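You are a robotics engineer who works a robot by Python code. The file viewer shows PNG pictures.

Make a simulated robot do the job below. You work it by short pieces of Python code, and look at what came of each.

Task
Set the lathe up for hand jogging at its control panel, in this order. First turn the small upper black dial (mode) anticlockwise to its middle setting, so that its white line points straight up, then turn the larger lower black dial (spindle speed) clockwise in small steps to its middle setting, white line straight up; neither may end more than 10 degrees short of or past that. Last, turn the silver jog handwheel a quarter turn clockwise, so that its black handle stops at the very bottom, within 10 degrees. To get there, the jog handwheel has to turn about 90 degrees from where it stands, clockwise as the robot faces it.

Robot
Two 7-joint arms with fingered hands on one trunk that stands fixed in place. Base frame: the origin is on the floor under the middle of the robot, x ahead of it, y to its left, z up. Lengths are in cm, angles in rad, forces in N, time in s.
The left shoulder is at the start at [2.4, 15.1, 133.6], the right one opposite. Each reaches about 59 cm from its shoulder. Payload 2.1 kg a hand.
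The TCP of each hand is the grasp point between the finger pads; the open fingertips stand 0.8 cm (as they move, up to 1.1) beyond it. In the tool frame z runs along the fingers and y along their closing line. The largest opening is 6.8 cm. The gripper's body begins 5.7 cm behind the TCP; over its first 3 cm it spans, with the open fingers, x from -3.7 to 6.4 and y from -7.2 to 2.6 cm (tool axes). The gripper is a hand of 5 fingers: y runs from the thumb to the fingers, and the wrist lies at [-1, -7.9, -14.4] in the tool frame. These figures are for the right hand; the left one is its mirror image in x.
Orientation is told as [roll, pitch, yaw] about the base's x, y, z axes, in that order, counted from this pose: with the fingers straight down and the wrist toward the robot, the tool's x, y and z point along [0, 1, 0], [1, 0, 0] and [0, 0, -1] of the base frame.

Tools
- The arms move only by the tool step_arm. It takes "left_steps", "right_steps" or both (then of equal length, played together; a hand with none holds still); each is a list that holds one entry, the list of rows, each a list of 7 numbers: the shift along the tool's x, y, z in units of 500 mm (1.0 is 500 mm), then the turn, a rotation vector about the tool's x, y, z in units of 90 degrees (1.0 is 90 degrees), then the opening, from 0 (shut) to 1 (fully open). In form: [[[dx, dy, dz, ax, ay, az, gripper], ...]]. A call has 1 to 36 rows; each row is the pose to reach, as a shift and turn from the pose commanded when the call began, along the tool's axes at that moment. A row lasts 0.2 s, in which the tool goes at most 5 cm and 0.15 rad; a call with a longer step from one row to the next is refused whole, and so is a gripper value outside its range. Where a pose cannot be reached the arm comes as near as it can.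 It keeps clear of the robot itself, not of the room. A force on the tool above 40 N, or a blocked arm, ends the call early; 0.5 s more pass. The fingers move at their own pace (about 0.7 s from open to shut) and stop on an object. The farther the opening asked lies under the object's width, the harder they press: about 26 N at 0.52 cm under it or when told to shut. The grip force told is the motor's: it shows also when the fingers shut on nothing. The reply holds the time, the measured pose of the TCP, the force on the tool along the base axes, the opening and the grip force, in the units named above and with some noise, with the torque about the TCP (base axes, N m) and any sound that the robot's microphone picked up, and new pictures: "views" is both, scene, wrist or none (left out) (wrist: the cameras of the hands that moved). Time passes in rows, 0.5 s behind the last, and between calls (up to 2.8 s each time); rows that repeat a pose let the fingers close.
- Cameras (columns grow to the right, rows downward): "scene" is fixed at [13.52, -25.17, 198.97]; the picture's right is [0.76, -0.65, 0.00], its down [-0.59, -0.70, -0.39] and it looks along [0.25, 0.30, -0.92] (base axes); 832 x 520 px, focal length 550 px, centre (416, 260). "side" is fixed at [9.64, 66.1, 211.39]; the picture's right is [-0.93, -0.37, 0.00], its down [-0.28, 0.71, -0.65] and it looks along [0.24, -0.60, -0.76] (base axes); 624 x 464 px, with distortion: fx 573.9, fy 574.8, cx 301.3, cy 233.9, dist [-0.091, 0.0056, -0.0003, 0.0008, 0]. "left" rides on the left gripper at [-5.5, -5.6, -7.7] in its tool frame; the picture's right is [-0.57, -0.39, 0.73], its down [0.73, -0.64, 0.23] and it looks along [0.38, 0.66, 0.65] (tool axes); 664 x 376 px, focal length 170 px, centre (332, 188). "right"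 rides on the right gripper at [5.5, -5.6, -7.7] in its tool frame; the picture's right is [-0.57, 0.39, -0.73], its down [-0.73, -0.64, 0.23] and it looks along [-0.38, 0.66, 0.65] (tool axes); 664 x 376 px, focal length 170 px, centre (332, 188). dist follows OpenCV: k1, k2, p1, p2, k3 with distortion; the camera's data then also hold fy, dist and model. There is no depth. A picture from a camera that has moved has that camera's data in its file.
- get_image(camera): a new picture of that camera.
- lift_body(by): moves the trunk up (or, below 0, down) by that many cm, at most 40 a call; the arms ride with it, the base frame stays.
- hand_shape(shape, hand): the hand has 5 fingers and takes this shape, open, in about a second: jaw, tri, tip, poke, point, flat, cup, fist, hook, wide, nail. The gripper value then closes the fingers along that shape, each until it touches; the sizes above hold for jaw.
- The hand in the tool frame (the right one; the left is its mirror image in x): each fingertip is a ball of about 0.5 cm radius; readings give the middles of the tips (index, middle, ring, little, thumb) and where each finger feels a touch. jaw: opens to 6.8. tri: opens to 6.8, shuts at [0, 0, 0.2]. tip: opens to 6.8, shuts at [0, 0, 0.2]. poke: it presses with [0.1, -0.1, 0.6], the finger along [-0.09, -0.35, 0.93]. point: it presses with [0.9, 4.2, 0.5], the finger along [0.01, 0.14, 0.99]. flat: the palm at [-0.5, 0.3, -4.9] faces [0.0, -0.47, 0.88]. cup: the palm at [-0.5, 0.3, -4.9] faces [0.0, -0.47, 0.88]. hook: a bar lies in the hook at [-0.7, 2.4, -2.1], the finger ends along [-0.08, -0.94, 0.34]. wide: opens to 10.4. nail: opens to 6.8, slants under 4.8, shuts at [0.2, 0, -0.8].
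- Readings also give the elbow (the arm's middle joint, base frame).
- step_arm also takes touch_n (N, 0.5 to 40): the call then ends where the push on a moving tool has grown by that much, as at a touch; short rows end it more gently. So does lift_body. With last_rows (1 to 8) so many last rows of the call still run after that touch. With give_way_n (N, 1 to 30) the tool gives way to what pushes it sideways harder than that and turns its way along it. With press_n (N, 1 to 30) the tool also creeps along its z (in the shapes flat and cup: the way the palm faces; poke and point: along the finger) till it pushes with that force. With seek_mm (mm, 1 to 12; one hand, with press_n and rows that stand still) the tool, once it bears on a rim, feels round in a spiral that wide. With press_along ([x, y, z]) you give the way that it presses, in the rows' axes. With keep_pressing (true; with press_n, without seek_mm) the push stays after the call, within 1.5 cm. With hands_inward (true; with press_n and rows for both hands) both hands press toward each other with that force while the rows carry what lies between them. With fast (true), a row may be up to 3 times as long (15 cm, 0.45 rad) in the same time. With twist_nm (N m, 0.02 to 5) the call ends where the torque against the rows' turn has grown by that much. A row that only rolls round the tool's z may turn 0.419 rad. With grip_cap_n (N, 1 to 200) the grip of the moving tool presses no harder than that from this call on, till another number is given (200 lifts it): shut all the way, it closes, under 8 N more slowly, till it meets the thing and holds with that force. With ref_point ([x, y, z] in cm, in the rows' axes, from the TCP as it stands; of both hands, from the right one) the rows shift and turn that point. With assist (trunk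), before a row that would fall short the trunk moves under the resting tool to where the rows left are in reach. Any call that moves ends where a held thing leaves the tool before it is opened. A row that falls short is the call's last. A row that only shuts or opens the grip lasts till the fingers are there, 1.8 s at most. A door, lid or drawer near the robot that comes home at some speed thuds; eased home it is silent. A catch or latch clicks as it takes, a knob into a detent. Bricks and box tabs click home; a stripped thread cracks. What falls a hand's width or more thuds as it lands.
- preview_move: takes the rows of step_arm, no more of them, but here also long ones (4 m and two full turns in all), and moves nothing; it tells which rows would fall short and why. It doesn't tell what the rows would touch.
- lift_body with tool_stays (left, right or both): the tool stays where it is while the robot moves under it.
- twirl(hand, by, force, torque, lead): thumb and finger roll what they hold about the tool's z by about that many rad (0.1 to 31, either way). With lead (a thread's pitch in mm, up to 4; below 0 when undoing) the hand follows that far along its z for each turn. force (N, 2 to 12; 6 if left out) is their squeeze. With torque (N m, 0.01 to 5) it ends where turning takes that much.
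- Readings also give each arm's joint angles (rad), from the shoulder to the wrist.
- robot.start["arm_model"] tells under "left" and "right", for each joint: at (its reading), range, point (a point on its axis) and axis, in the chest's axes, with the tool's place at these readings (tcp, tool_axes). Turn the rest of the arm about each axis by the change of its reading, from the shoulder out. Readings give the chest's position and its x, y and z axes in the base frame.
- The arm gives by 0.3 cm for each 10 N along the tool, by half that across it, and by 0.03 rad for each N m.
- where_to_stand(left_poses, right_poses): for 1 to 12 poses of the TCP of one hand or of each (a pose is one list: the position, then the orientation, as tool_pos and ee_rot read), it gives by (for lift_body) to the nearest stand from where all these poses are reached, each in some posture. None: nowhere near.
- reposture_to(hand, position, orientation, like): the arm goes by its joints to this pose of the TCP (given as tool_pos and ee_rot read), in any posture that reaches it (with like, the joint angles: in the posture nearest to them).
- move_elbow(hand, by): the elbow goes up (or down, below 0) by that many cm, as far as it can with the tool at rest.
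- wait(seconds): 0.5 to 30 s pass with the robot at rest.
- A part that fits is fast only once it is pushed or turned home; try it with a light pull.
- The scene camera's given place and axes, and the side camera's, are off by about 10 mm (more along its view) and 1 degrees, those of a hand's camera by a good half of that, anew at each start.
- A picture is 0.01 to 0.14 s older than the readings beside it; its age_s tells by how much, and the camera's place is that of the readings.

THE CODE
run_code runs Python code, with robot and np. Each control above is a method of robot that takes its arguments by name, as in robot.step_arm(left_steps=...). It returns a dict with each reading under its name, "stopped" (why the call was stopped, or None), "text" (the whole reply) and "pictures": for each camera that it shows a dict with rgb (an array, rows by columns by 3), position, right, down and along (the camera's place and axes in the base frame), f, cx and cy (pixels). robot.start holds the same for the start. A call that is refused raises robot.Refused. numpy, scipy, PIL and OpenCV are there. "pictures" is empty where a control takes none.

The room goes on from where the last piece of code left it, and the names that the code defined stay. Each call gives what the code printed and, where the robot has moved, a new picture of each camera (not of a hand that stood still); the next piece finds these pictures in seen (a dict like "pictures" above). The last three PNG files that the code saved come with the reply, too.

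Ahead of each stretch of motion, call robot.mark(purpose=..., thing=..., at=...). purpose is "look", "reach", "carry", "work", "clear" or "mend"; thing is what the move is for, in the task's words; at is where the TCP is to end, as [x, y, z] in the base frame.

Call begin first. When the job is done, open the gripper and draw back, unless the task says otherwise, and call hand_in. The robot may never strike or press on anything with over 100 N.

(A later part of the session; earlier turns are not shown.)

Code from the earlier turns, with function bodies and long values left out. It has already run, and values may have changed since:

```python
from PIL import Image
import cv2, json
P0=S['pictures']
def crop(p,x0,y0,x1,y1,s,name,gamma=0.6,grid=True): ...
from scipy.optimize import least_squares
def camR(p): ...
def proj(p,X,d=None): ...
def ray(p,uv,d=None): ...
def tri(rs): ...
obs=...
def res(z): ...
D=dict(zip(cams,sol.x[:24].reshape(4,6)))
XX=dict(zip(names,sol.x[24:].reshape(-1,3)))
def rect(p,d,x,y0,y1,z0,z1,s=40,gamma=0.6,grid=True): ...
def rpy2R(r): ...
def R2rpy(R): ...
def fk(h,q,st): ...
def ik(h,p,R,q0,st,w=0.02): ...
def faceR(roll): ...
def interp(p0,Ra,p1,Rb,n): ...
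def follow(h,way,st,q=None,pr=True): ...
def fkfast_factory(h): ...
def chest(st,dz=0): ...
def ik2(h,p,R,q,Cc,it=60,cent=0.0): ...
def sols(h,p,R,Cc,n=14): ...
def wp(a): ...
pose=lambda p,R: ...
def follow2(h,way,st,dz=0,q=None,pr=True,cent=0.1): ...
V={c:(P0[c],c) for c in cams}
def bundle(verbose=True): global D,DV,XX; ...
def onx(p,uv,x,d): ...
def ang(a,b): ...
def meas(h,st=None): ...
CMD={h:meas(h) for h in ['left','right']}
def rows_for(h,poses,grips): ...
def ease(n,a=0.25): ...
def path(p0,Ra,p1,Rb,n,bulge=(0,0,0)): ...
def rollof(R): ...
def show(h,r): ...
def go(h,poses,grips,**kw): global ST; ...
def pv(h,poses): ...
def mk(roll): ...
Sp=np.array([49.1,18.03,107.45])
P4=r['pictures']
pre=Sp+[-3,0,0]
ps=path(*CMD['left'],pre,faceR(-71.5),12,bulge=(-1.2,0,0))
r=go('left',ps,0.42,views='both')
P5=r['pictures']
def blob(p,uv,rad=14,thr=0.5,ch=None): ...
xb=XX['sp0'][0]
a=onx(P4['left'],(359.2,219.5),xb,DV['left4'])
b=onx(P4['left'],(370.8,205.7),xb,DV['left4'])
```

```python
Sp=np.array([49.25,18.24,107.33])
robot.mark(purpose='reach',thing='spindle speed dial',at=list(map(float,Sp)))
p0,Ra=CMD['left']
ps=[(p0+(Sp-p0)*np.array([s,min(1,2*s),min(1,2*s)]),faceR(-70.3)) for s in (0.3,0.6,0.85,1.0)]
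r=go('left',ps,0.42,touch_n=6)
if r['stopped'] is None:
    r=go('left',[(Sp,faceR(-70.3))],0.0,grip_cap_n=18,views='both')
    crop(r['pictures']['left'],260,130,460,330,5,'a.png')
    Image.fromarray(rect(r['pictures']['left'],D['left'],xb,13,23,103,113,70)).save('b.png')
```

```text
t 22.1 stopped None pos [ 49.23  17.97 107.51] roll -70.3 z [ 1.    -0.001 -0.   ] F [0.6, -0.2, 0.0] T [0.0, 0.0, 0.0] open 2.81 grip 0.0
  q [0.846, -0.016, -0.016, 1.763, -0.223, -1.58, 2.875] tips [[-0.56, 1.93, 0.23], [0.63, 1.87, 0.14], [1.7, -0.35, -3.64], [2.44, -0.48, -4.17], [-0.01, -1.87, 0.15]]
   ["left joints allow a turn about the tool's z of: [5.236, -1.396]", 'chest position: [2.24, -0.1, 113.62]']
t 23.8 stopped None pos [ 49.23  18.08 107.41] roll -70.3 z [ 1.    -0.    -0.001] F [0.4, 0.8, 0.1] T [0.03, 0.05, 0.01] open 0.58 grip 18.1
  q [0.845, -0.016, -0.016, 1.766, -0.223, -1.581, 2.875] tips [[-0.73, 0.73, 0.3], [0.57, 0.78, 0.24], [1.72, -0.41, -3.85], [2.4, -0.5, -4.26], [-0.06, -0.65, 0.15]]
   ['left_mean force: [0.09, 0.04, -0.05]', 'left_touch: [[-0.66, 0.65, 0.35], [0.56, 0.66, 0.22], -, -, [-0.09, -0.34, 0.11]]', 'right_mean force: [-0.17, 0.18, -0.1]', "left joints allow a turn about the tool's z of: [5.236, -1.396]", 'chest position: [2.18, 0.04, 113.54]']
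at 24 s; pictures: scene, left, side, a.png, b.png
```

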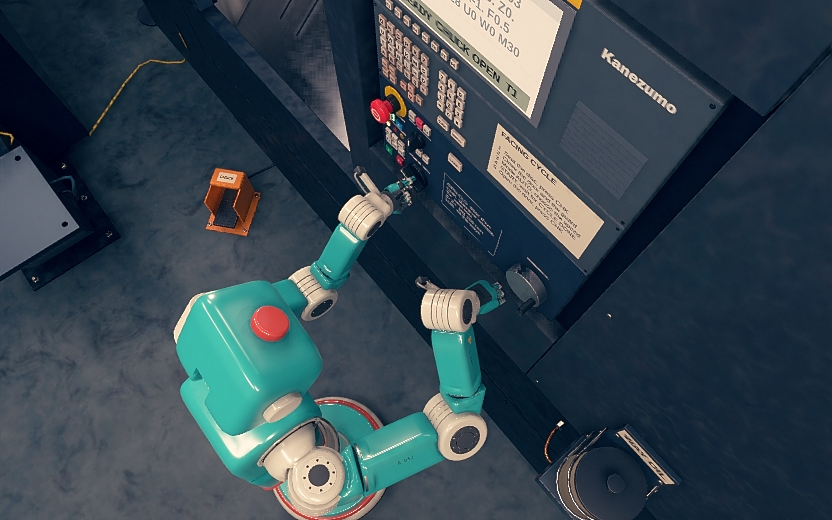

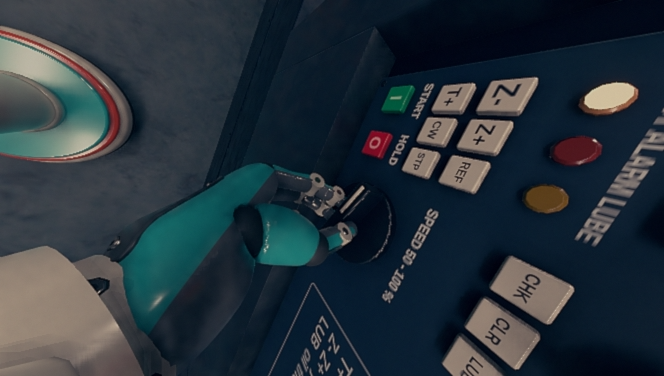

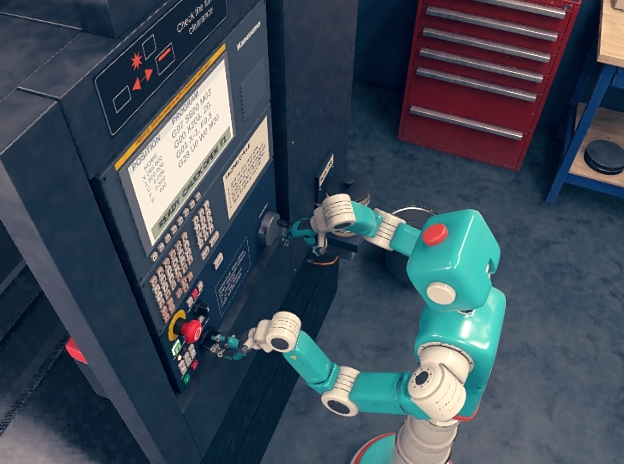

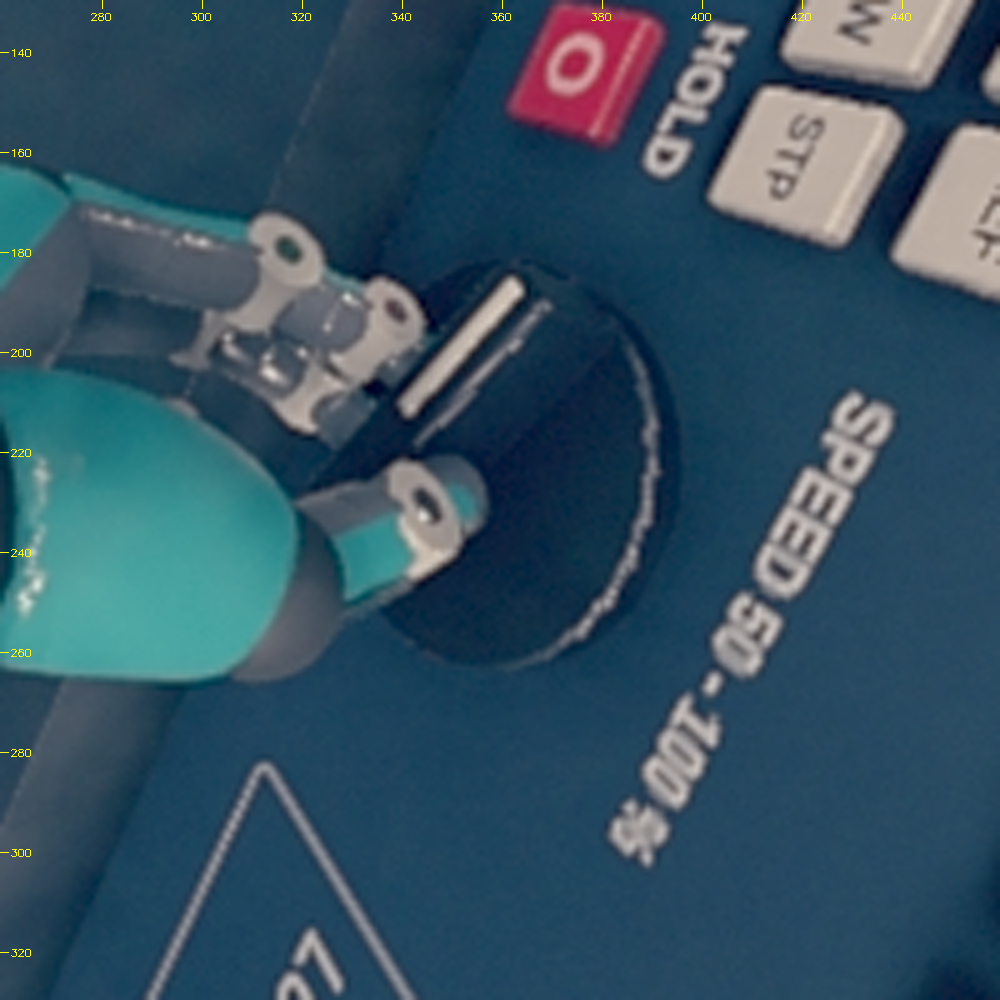

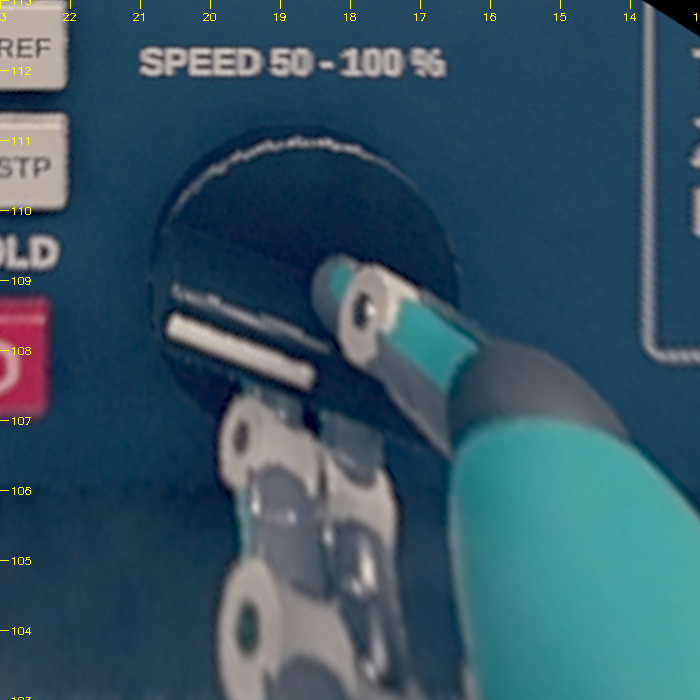

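```python
robot.mark(purpose='work',thing='spindle speed dial',at=list(map(float,Sp)))
ps=[]
for k in range(5):
    a0=-70.3+14.06*k
    ps+=[(Sp,faceR(a0+14.06*s)) for s in (0.4,0.8,1.0)]+([(Sp,faceR(a0+14.06))] if k<4 else [])
r=go('left',ps,0.0,twist_nm=0.6,views='both')
P6=r['pictures']
crop(P6['left'],260,130,460,330,5,'a.png')
Image.fromarray(np.hstack([rect(P6['left'],D['left'],xb,13,23,103,113,70),rect(P6['scene'],D['scene'],xb,13,23,103,113,70)])).save('b.png')
```

```text
t 28.0 stopped None pos [ 49.18  18.18 107.39] roll 0.1 z [1.    0.005 0.003] F [-0.6, 1.4, -0.1] T [-0.03, -0.01, 0.02] open 0.38 grip 18.0
  q [0.749, 0.293, -0.541, 1.679, -0.799, -1.328, 2.608] tips [[-0.53, 0.64, 0.3], [0.4, 0.71, 0.26], [1.56, -0.3, -4.28], [2.37, -0.36, -4.59], [-0.01, -0.69, 0.19]]
   ['left_touch: [[-0.51, 0.45, 0.28], [0.35, 0.55, 0.22], -, -, [0.01, -0.48, 0.26]]', "left joints allow a turn about the tool's z of: [3.84, -2.618]", 'chest position: [2.27, -0.08, 113.58]', 'heard: click']
at 28 s; pictures: scene, left, side, a.png, b.png
```

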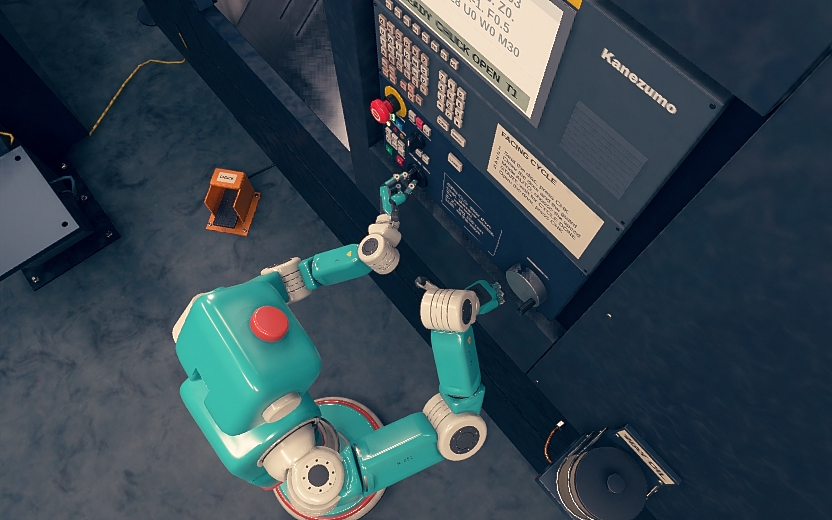

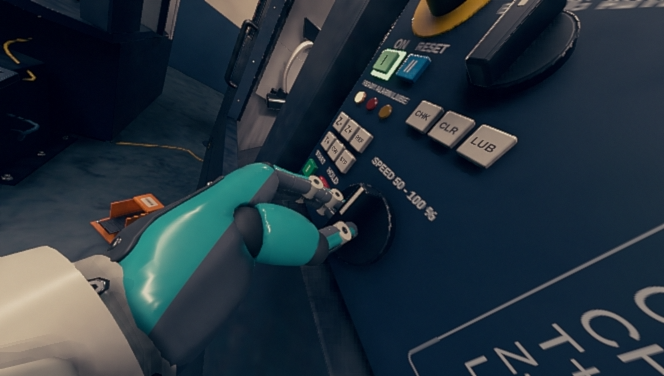

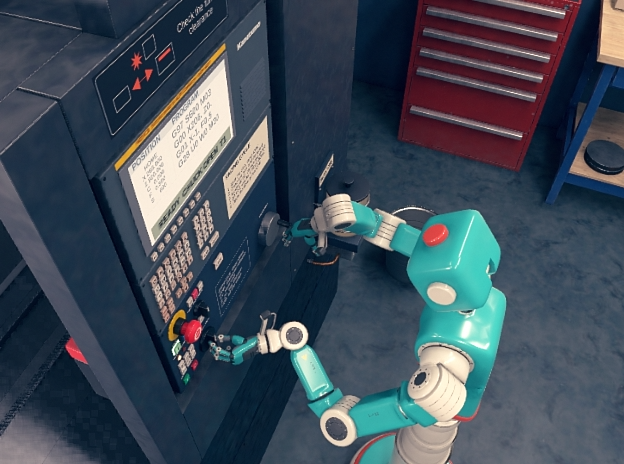

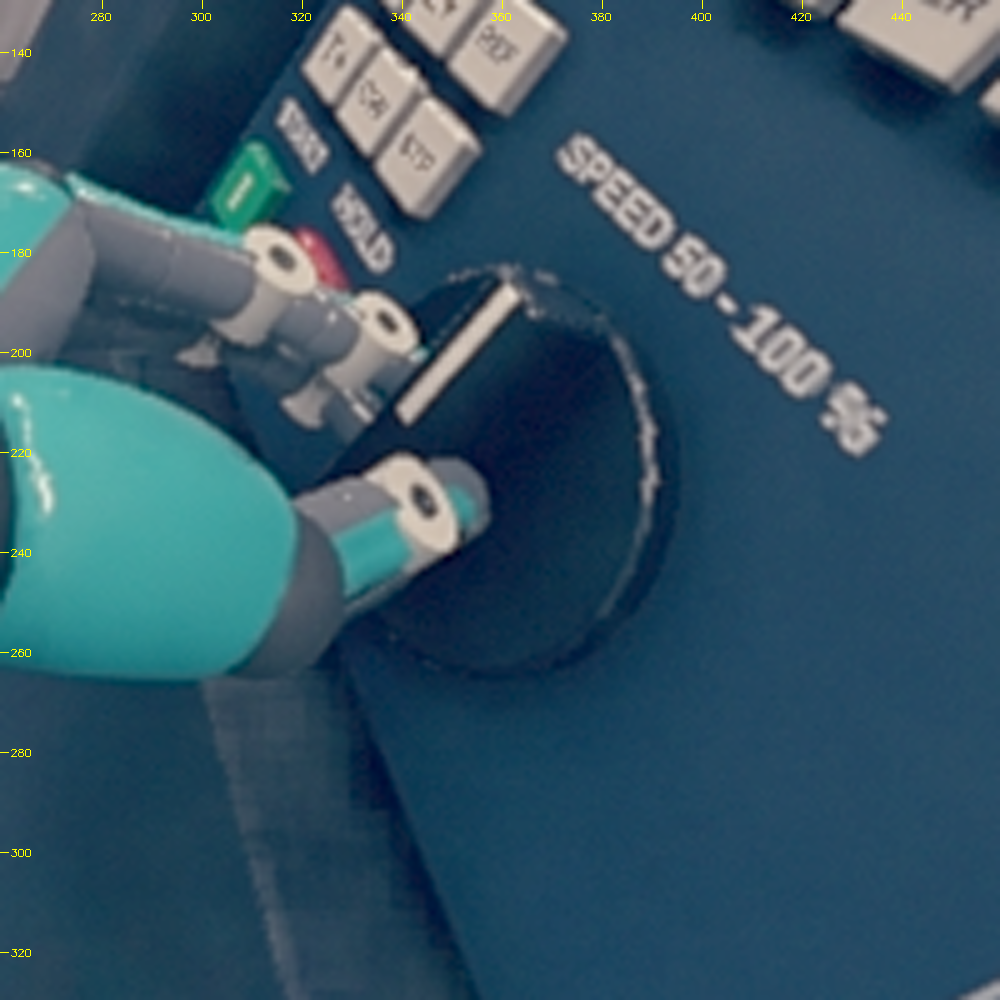

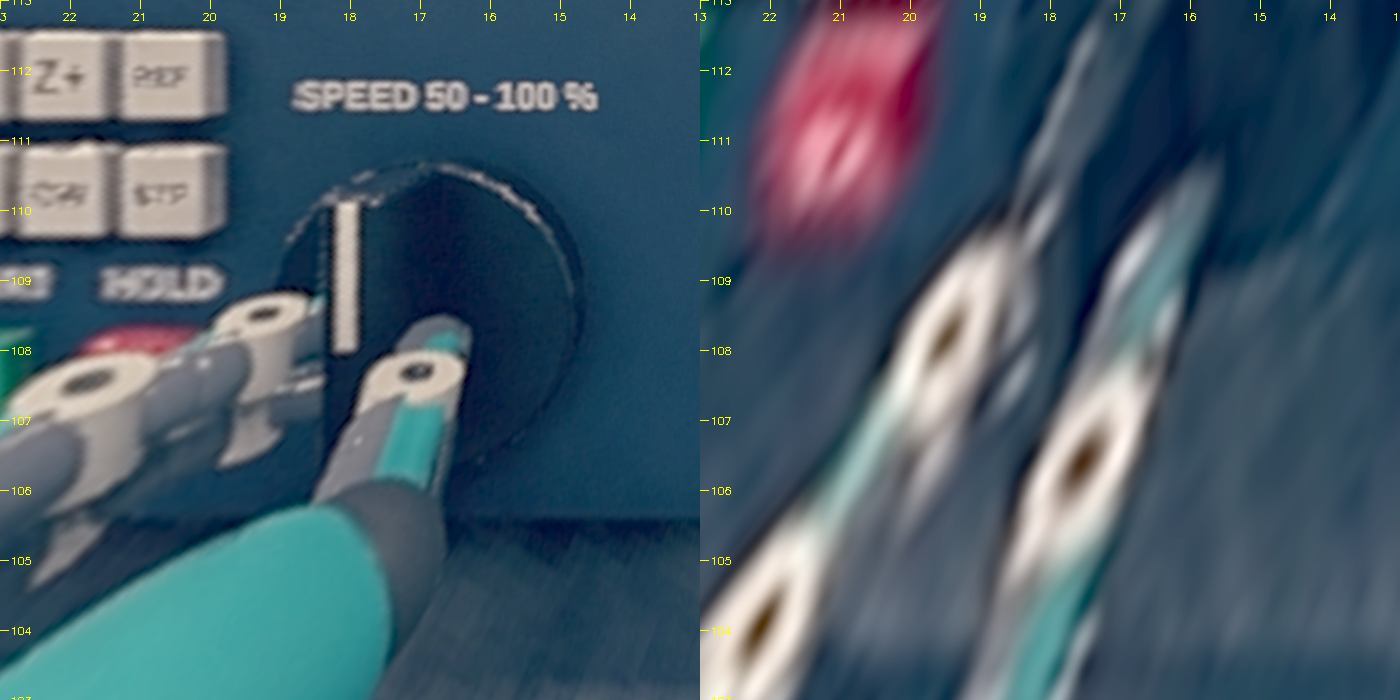

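```python
endL=np.array([39.5,20.0,108.0])
robot.mark(purpose='clear',thing='spindle speed dial',at=list(map(float,endL)))
ps=[(Sp,faceR(0)),(Sp+[-0.01,0,0],faceR(0)),(Sp+[-0.8,0,0],faceR(0)),(Sp+[-2.5,0,0],faceR(0)),(Sp+[-5,0.4,0.15],faceR(0)),(Sp+[-7.5,1.1,0.4],faceR(0)),(Sp+[-9.1,1.6,0.6],faceR(0)),(endL,faceR(0))]
r=go('left',ps,[0.4,0.4,0.4,0.4,0.6,0.8,1,1],views='both')
P7=r['pictures']
Image.fromarray(rect(P7['left'],D['left'],xb,12,26,102,126,45)).save('b.png')
P7r=robot.get_image(camera='right')['pictures']['right']
Image.fromarray(np.hstack([rect(p,d,48.8,-19,-6,103,118,36) for p,d in [(P7['scene'],D['scene']),(P7['side'],D['side']),(P0['right'],DV['right']),(P7r,D['right'])]])).save('c.png')
```

```text
t 30.9 stopped None pos [ 39.33  19.91 108.02] roll 0.1 z [1.    0.002 0.004] F [0.3, 0.4, -1.3] T [0.03, 0.04, -0.05] open 6.46 grip 0.1
  q [0.447, 0.489, -0.49, 2.285, -0.778, -1.566, 2.47] tips [[-0.63, 3.85, 0.23], [0.62, 3.87, 0.28], [1.58, -0.53, -3.51], [2.41, -0.56, -4.11], [0.0, -3.86, 0.08]]
   ["left joints allow a turn about the tool's z of: [3.142, -1.745]", 'chest position: [2.19, -0.07, 113.61]']
Traceback (most recent call last):
  File "code27", line 9, in <module>
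    Image.fromarray(np.hstack([rect(p,d,48.8,-19,-6,103,118,36) for p,d in [(P7['scene'],D['scene']),(P7['side'],D['side']),(P0['right'],DV['right']),(P7r,D['right'])]])).save('c.png')
                                                                                                      ~~^^^^^^^^
KeyError: 'side'
at 31 s; pictures: scene, left, side, b.png
```

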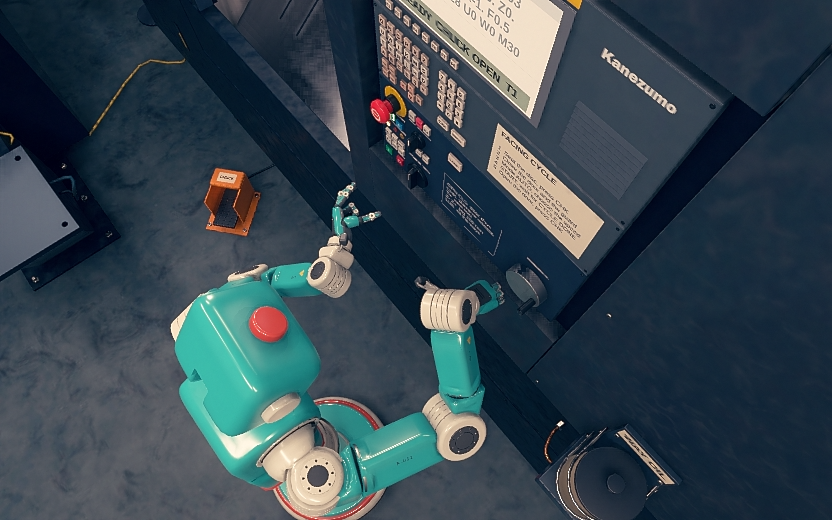

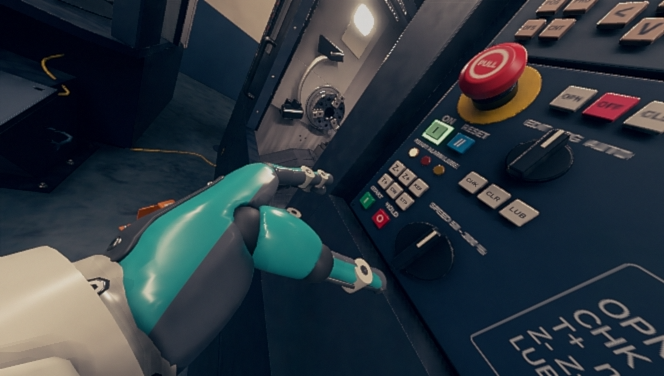

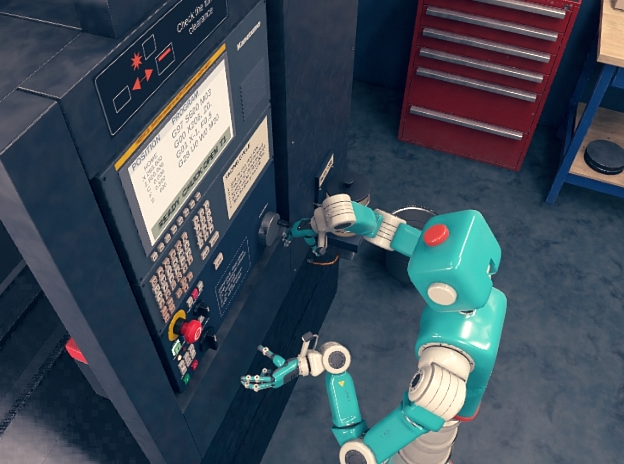

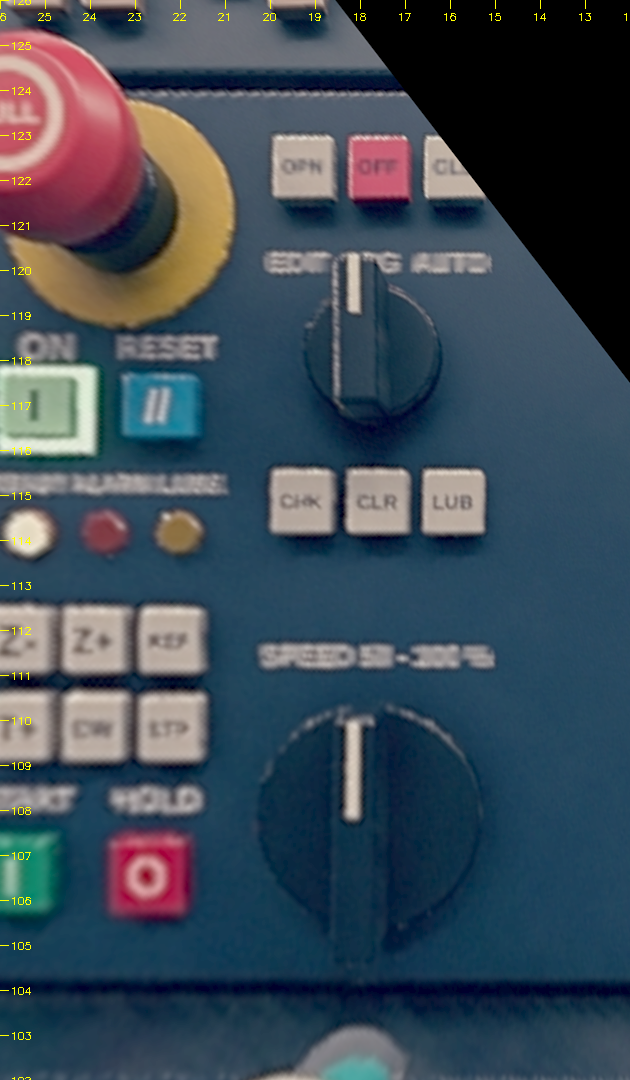

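```python
Image.fromarray(np.hstack([rect(p,d,48.85,-19,-6,103,118,36) for p,d in [(seen['scene'],D['scene']),(seen['side'],D['side']),(P0['right'],DV['right'])]])).save('c.png')
Wc=np.array([47.3,-11.95,109.8]); Wr=2.85
CMD['right']=meas('right'); print(CMD['right'])
preW=np.array([42.0,-14.8,109.9])
pw=path(*CMD['right'],preW,faceR(90),15,bulge=(-1.5,0,0))
gw=np.linspace(1,0.5,15)
# clearance of the finger tips to the handle
for (p,R),g in zip(pw,gw):
    t=np.array([[0.5,0.5+3.4*g,0.3],[-0.7,0.5+3.4*g,0.3],[0,-0.5-3.4*g,0.2],[-1.6,4.5*g+0.3,-2]])@R.T+p
    q=t.copy(); q[:,0]=np.clip(q[:,0],45.6,48.8); q[:,1]=-14.8; q[:,2]=109.9
    print(np.linalg.norm(t-q,axis=1).min().round(1),end=' ')
print()
pv('right',pw+[(wp(a),faceR(a)) for a in range(90,191,10)]+[(wp(180)+[-9,0,0],faceR(180))])
```

```text
(array([ 40.63,  -8.81, 110.6 ]), array([[-8.9999730e-06,  9.9999550e-01, -2.9999820e-03],
       [ 9.9999550e-01,  0.0000000e+00, -2.9999955e-03],
       [-2.9999820e-03, -2.9999955e-03, -9.9999100e-01]]))
5.1 5.1 5.0 4.8 4.7 4.7 4.7 4.7 4.7 4.7 4.6 4.4 4.3 4.1 4.0 
every row is in reach
right fingertips at the last pose, as now bent (base frame): [[38.3, -15.8, 107.5], [38.4, -15.9, 106.4], [38.1, -15.9, 105.3], [36.9, -15.7, 104.3], [38.2, -8.1, 107.1]]
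at 31 s; pictures: scene, side, c.png
```

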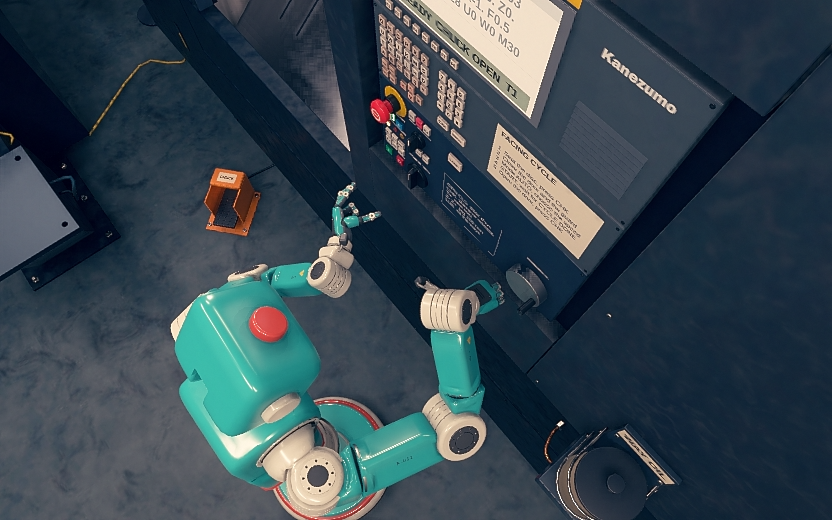

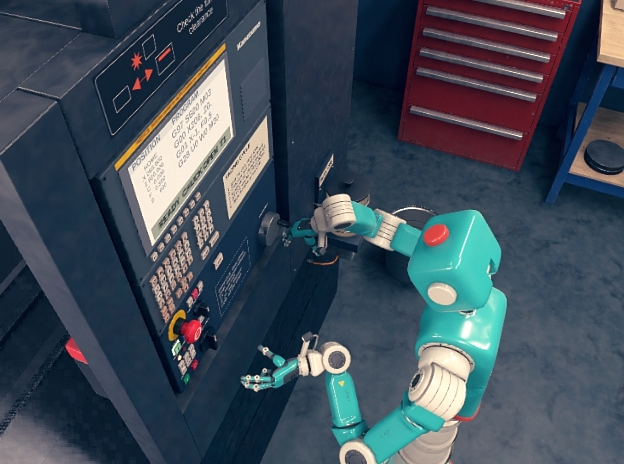

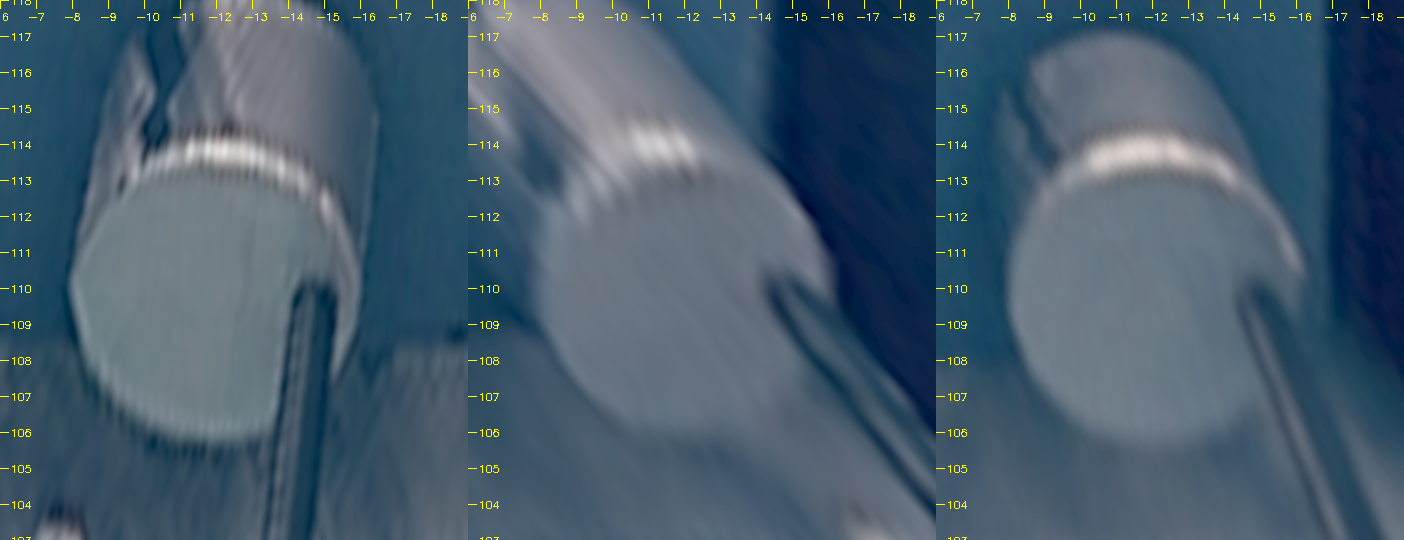

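```python
preW=np.array([42.5,-14.8,109.7])
robot.mark(purpose='reach',thing='jog handwheel handle',at=list(map(float,preW)))
r=robot.hand_shape(shape='tri',hand='right'); ST=r; show('right',r)
CMD['right']=(np.mean([CMD['right'][0],meas('right')[0],[40.58,-8.81,110.89]],0),CMD['right'][1]); print(CMD['right'][0])
pw=path(*CMD['right'],preW,faceR(90),15,bulge=(-1.0,0,0))
r=go('right',pw,np.linspace(1,0.5,15),views='both')
P8=r['pictures']
crop(P8['right'],180,120,400,320,5,'a.png')
Image.fromarray(np.hstack([rect(P8['right'],D['right'],x,-19,-5,103,118,45) for x in (48.85,45.67)])).save('b.png')
```

```text
t 31.8 stopped None pos [ 40.62  -8.82 110.61] roll -90.0 z [-0.003 -0.003 -1.   ] F [-0.9, -0.1, -0.2] T [0.04, -0.03, 0.02] open 6.44 grip 0.1
  q [1.407, 0.37, -0.653, 1.721, 0.74, -2.023, 0.75] tips [[0.52, 3.77, 0.15], [-0.6, 3.98, 0.3], [-1.61, -0.53, -3.18], [-2.42, -0.62, -3.65], [-0.04, -3.9, 0.11]]
   ['chest position: [2.19, -0.07, 113.61]']
[ 40.61        -8.81333333 110.7       ]
t 35.9 stopped None pos [ 42.22 -14.81 109.78] roll 90.3 z [1.    0.003 0.   ] F [0.4, 0.8, 0.0] T [0.01, 0.0, 0.02] open 3.41 grip 0.0
  q [0.572, 0.819, -0.778, 2.028, -1.335, -0.918, 1.899] tips [[0.53, 2.09, 0.38], [-0.58, 2.15, 0.27], [-1.52, -0.58, -3.56], [-2.25, -0.7, -4.11], [0.03, -2.21, 0.14]]
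   ["right joints allow a turn about the tool's z of: [3.491, -1.571]", 'chest position: [2.17, -0.02, 113.57]']
at 36 s; pictures: scene, right, side, a.png, b.png
```

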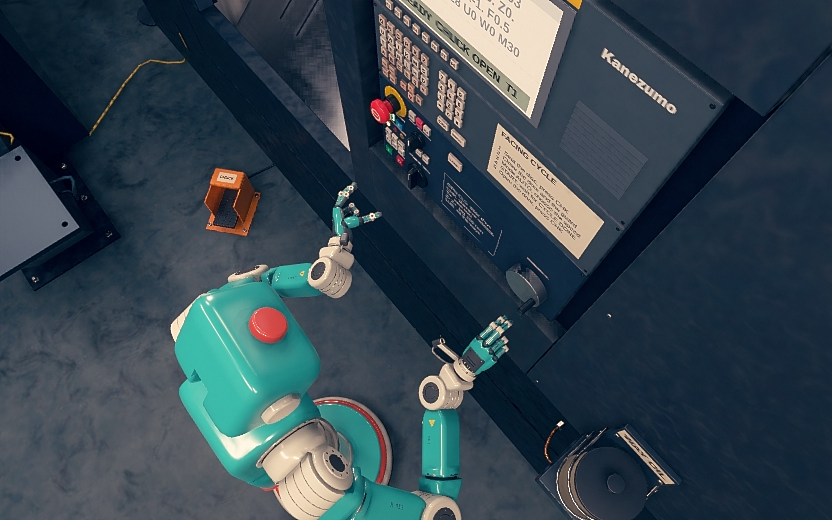

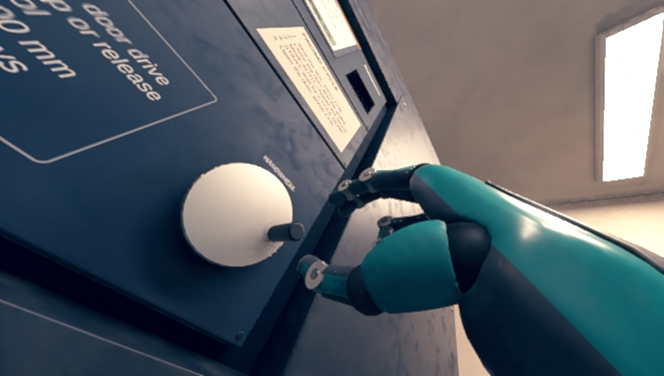

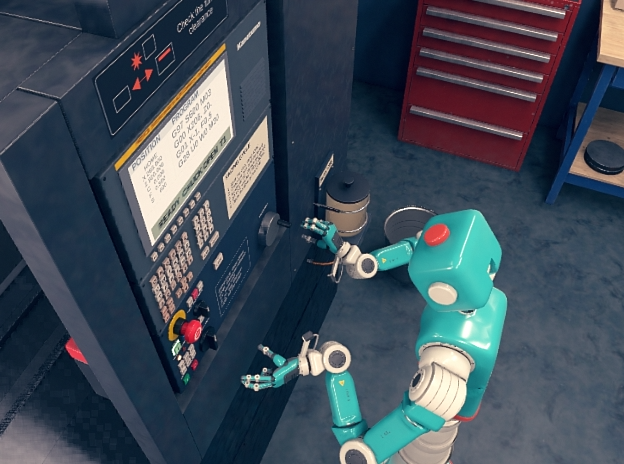

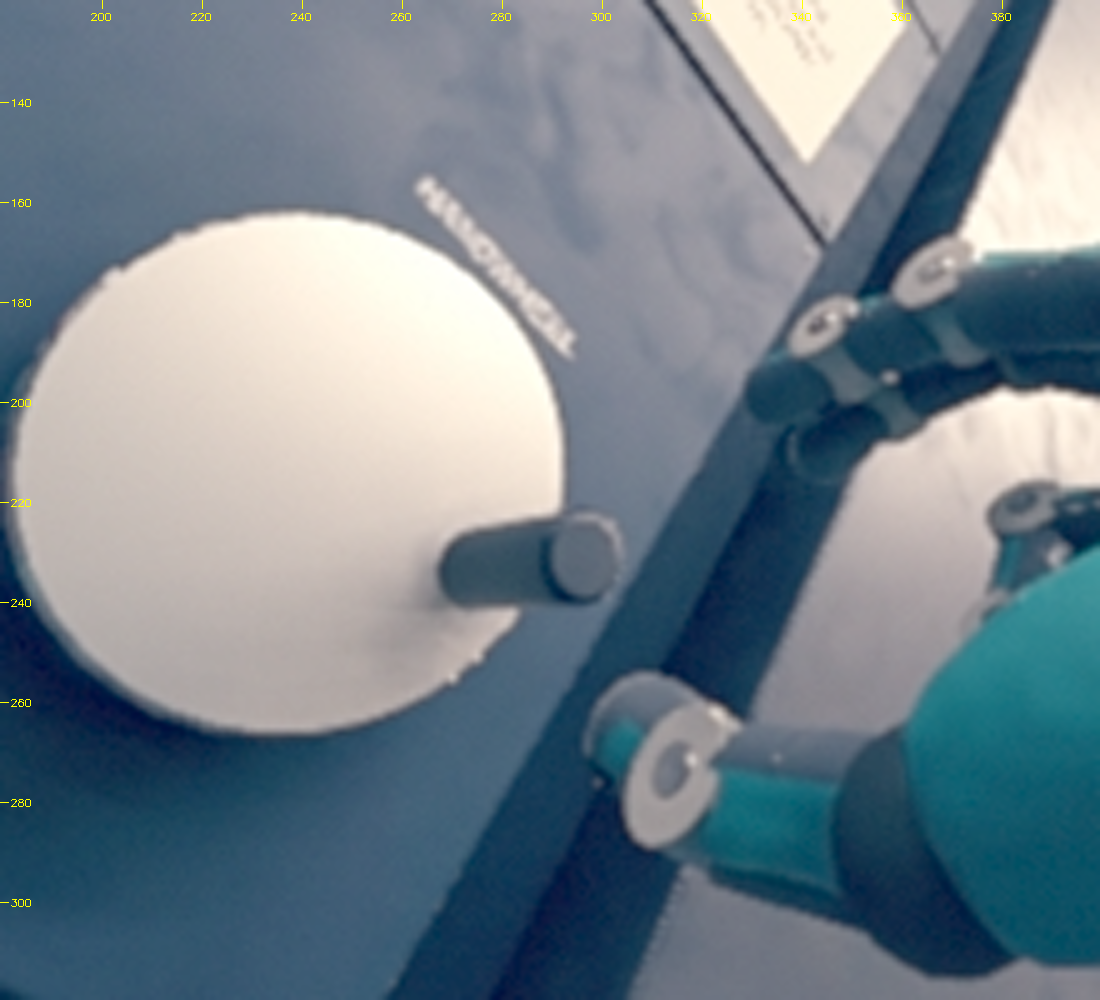

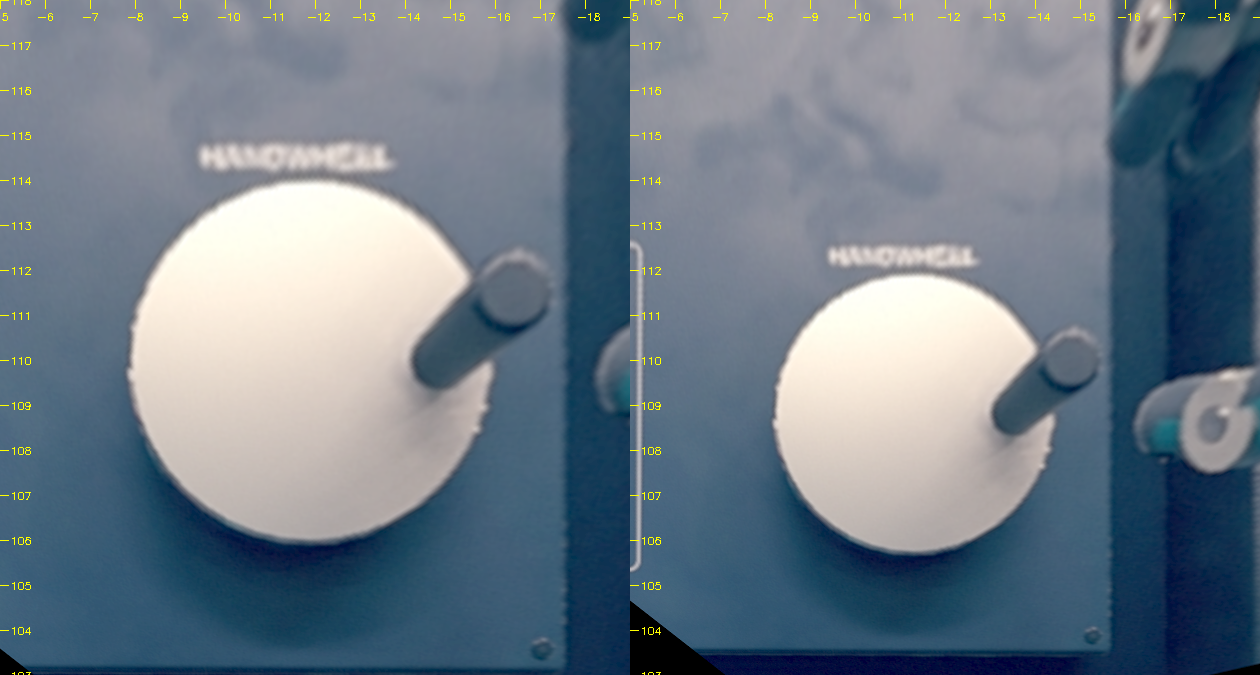

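```python
V['right8']=(P8['right'],'right')
crop(P8['right'],20,10,300,180,4,'a.png')
obs['pBR']['right8']=(341.2,152.7); obs['hl0']['right8']=(263.8,155.7); obs['hl1']['right8']=(294.8,190.3); obs['htip']['right8']=(296.8,231)
bundle(False)
print(D['right'].round(3),DV['right8'].round(3),XX['htip'])
for k in ['pBL','tTR','tBR','pBR','hl0','hl1','htip']: print(k,proj(P8['right'],XX[k],DV['right8']).round(1))
p,R=meas('right'); tips=np.array(ST['right_fingertips']); print(proj(P8['right'],p+tips@R.T,DV['right8']).round(1))
```

```text
[ 0.007 -0.272  0.899 -0.002 -0.011  0.004] [ 0.    -0.278  0.894 -0.001 -0.011  0.003] [ 45.6598162  -14.78806452 110.00476922]
pBL [[255.4  29.8]]
tTR [[217.8 102.1]]
tBR [[ 49.1 166.2]]
pBR [[341.1 152.6]]
hl0 [[263.7 155.7]]
hl1 [[295.1 190.4]]
htip [[296.7 231. ]]
[[333.  200.7]
 [343.6 211.1]
 [397.6 256.4]
 [416.  268.6]
 [309.3 265.4]]
at 36 s; pictures: a.png
```

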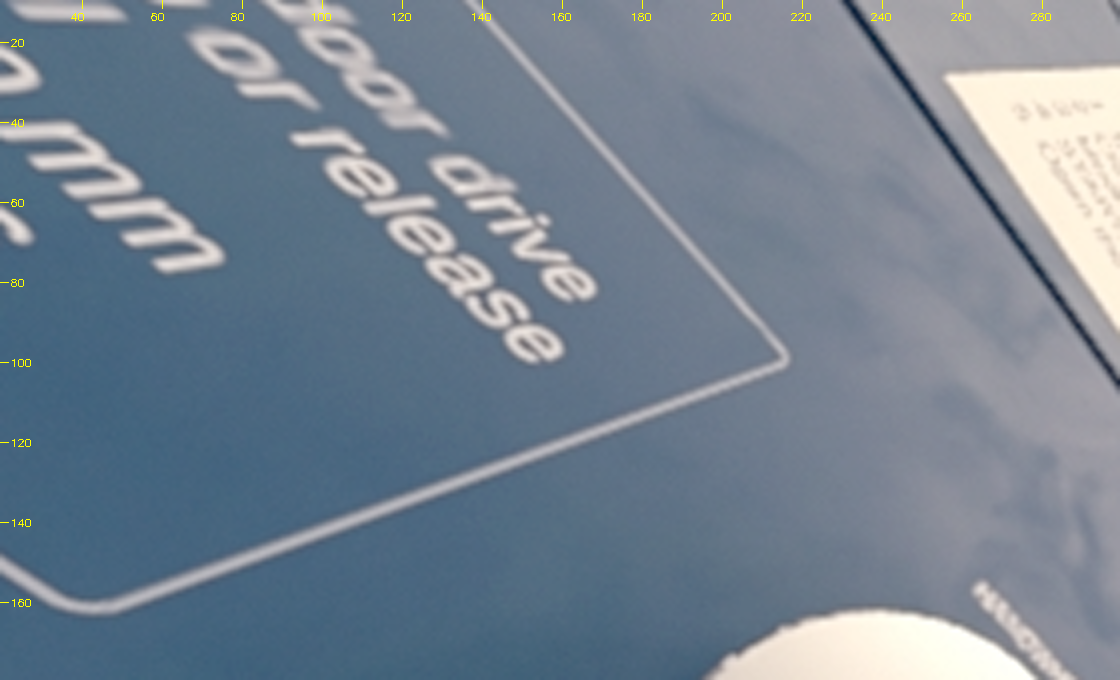

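```python
obs['tTR']['right8']=(216.3,99.6); obs['tBR']['right8']=(44.5,161.8); obs['pBL']['right8']=(255.2,28.3); obs['tTR']['right1']=(407,38.5)
bundle(False)
print(D['right'].round(3),DV['right8'].round(3),XX['htip'])
for k in ['pBL','tTR','tBR','pBR','hl0','hl1','htip']: print(k,XX[k].round(2),{v:(proj(V[v][0],XX[k],DV[v])[0]-uv).round(1).tolist() for v,uv in obs[k].items()})
print(proj(P8['right'],p+tips@R.T,DV['right8']).round(1))
def wheel_fit(pic,d,xf,seed):
    g=pic['rgb'][...,0].astype(float); c=proj(pic,seed,d)[0]; pts=[]
    for a in np.radians(np.arange(0,360,6)):
        rr=np.linspace(3.3,4.8,61)
        Pp=np.stack([np.full(61,xf),seed[1]+rr*np.cos(a),seed[2]+rr*np.sin(a)],1)
        uv=proj(pic,Pp,d).astype(np.float32)
        v=cv2.remap(g,uv[:,0][None],uv[:,1][None],cv2.INTER_LINEAR)[0]
        dv=np.convolve(np.gradient(v),np.ones(5)/5,'same'); i=dv.argmin()
        if dv[i]<-3: pts.append(Pp[i,1:])
    pts=np.array(pts)
    s=least_squares(lambda z:np.linalg.norm(pts-z[:2],axis=1)-z[2],[seed[1],seed[2],4],loss='soft_l1',f_scale=0.03)
    return s.x,len(pts)
for xf in (48.7,48.85,49.0):
    print(xf,wheel_fit(P8['right'],DV['right8'],xf,np.array([xf,-11.9,110])),onx(P8['right'],(274.2,233.5),xf,DV['right8']))
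```

```text
[-0.012 -0.159  1.014  0.002 -0.012  0.004] [-0.021 -0.127  1.046  0.002 -0.011  0.003] [ 45.6257282  -14.82016982 109.9360586 ]
pBL [ 51.03   2.52 127.71] {'scene': [-0.0, -0.1], 'side': [-0.1, 0.0], 'right': [0.0, 0.1], 'left': [0.0, 0.0], 'right8': [-0.1, 0.1]}
tTR [ 50.95  -3.3  116.22] {'right': [-0.4, -0.0], 'left': [-0.1, 0.4], 'right8': [0.4, -0.1], 'right1': [0.1, 0.3]}
tBR [ 50.91  -3.32 105.72] {'right': [-0.3, -0.1], 'left': [-0.2, 0.2], 'right1': [0.0, -0.5], 'right8': [0.0, 0.3]}
pBR [ 50.96 -16.58 127.7 ] {'scene': [-0.1, -0.0], 'side': [-0.1, -0.2], 'right8': [0.1, -0.2]}
hl0 [ 50.92  -9.49 115.86] {'scene': [0.1, 0.5], 'side': [-0.2, 0.4], 'left': [0.1, -0.5], 'right': [0.4, 0.6], 'right1': [-0.2, -0.1], 'right8': [-0.5, -0.3]}
hl1 [ 50.91 -14.5  115.84] {'scene': [-0.1, -0.2], 'side': [0.4, -0.4], 'right': [-0.0, -0.5], 'right8': [0.1, 0.1]}
htip [ 45.63 -14.82 109.94] {'scene': [0.1, -0.3], 'left': [0.0, -0.0], 'right': [-0.0, 1.0], 'right8': [-0.1, -0.0]}
[[333.4 199.1]
 [344.1 209.7]
 [399.5 255. ]
 [418.3 267.4]
 [309.4 264.4]]
48.7 (array([-11.94956598, 109.89269371,   3.89750792]), 56) [ 48.7        -14.74635313 109.8789985 ]
48.85 (array([-11.97466449, 109.95145522,   3.93834044]), 56) [ 48.85       -14.80455227 109.93418347]
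49.0 (array([-12.00133921, 110.00221646,   3.98342602]), 57) [ 49.         -14.86275141 109.98936845]
at 36 s; pictures: none, as the robot has not moved
```

```python
Wc=np.array([47.2,-11.99,109.9]); Wr=2.84
G=wp(90)
robot.mark(purpose='reach',thing='jog handwheel handle',at=list(map(float,G)))
p0,Ra=CMD['right']
ps=[(p0+(G-p0)*np.array([s,min(1,2*s),min(1,2*s)]),faceR(90)) for s in (0.25,0.5,0.72,0.9,1.0)]
r=go('right',ps,np.linspace(0.5,0.42,5),touch_n=6)
if r['stopped'] is None:
    r=go('right',[(G,faceR(90))],0.0,grip_cap_n=12,views='both')
    crop(r['pictures']['right'],200,120,420,320,5,'a.png')
    Image.fromarray(rect(r['pictures']['right'],D['right'],48.9,-19,-5,103,118,45)).save('b.png')
```

```text
t 38.3 stopped None pos [ 47.11 -14.88 109.95] roll 90.3 z [1.    0.006 0.   ] F [-0.7, 0.3, 0.2] T [0.0, -0.03, 0.01] open 2.75 grip 0.1
  q [0.717, 0.696, -0.789, 1.758, -1.396, -0.808, 2.019] tips [[0.63, 1.75, 0.33], [-0.53, 1.89, 0.35], [-1.61, -0.39, -3.65], [-2.25, -0.7, -4.11], [0.03, -1.88, 0.19]]
   ["right joints allow a turn about the tool's z of: [3.491, -5.236]", 'chest position: [2.2, -0.02, 113.57]']
t 39.6 stopped None pos [ 47.09 -14.9  109.95] roll 90.3 z [1.    0.005 0.   ] F [-0.7, -0.4, -0.3] T [0.0, -0.02, 0.01] open 0.67 grip 8.2
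  q [0.717, 0.696, -0.789, 1.756, -1.396, -0.808, 2.019] tips [[0.58, 0.8, 0.35], [-0.53, 0.59, 0.24], [-1.63, -0.42, -3.72], [-2.25, -0.7, -4.11], [0.01, -1.11, 0.17]]
   ['left_mean force: [-0.21, 0.09, 0.05]', 'right_mean force: [-0.14, -0.23, 0.46]', 'right_touch: [[0.53, 0.46, 0.47], [-0.21, 0.38, 0.22], -, -, [0.14, -0.84, 0.24]]', "right joints allow a turn about the tool's z of: [3.491, -5.236]", 'chest position: [2.18, -0.03, 113.57]']
at 40 s; pictures: scene, right, side, a.png, b.png
```

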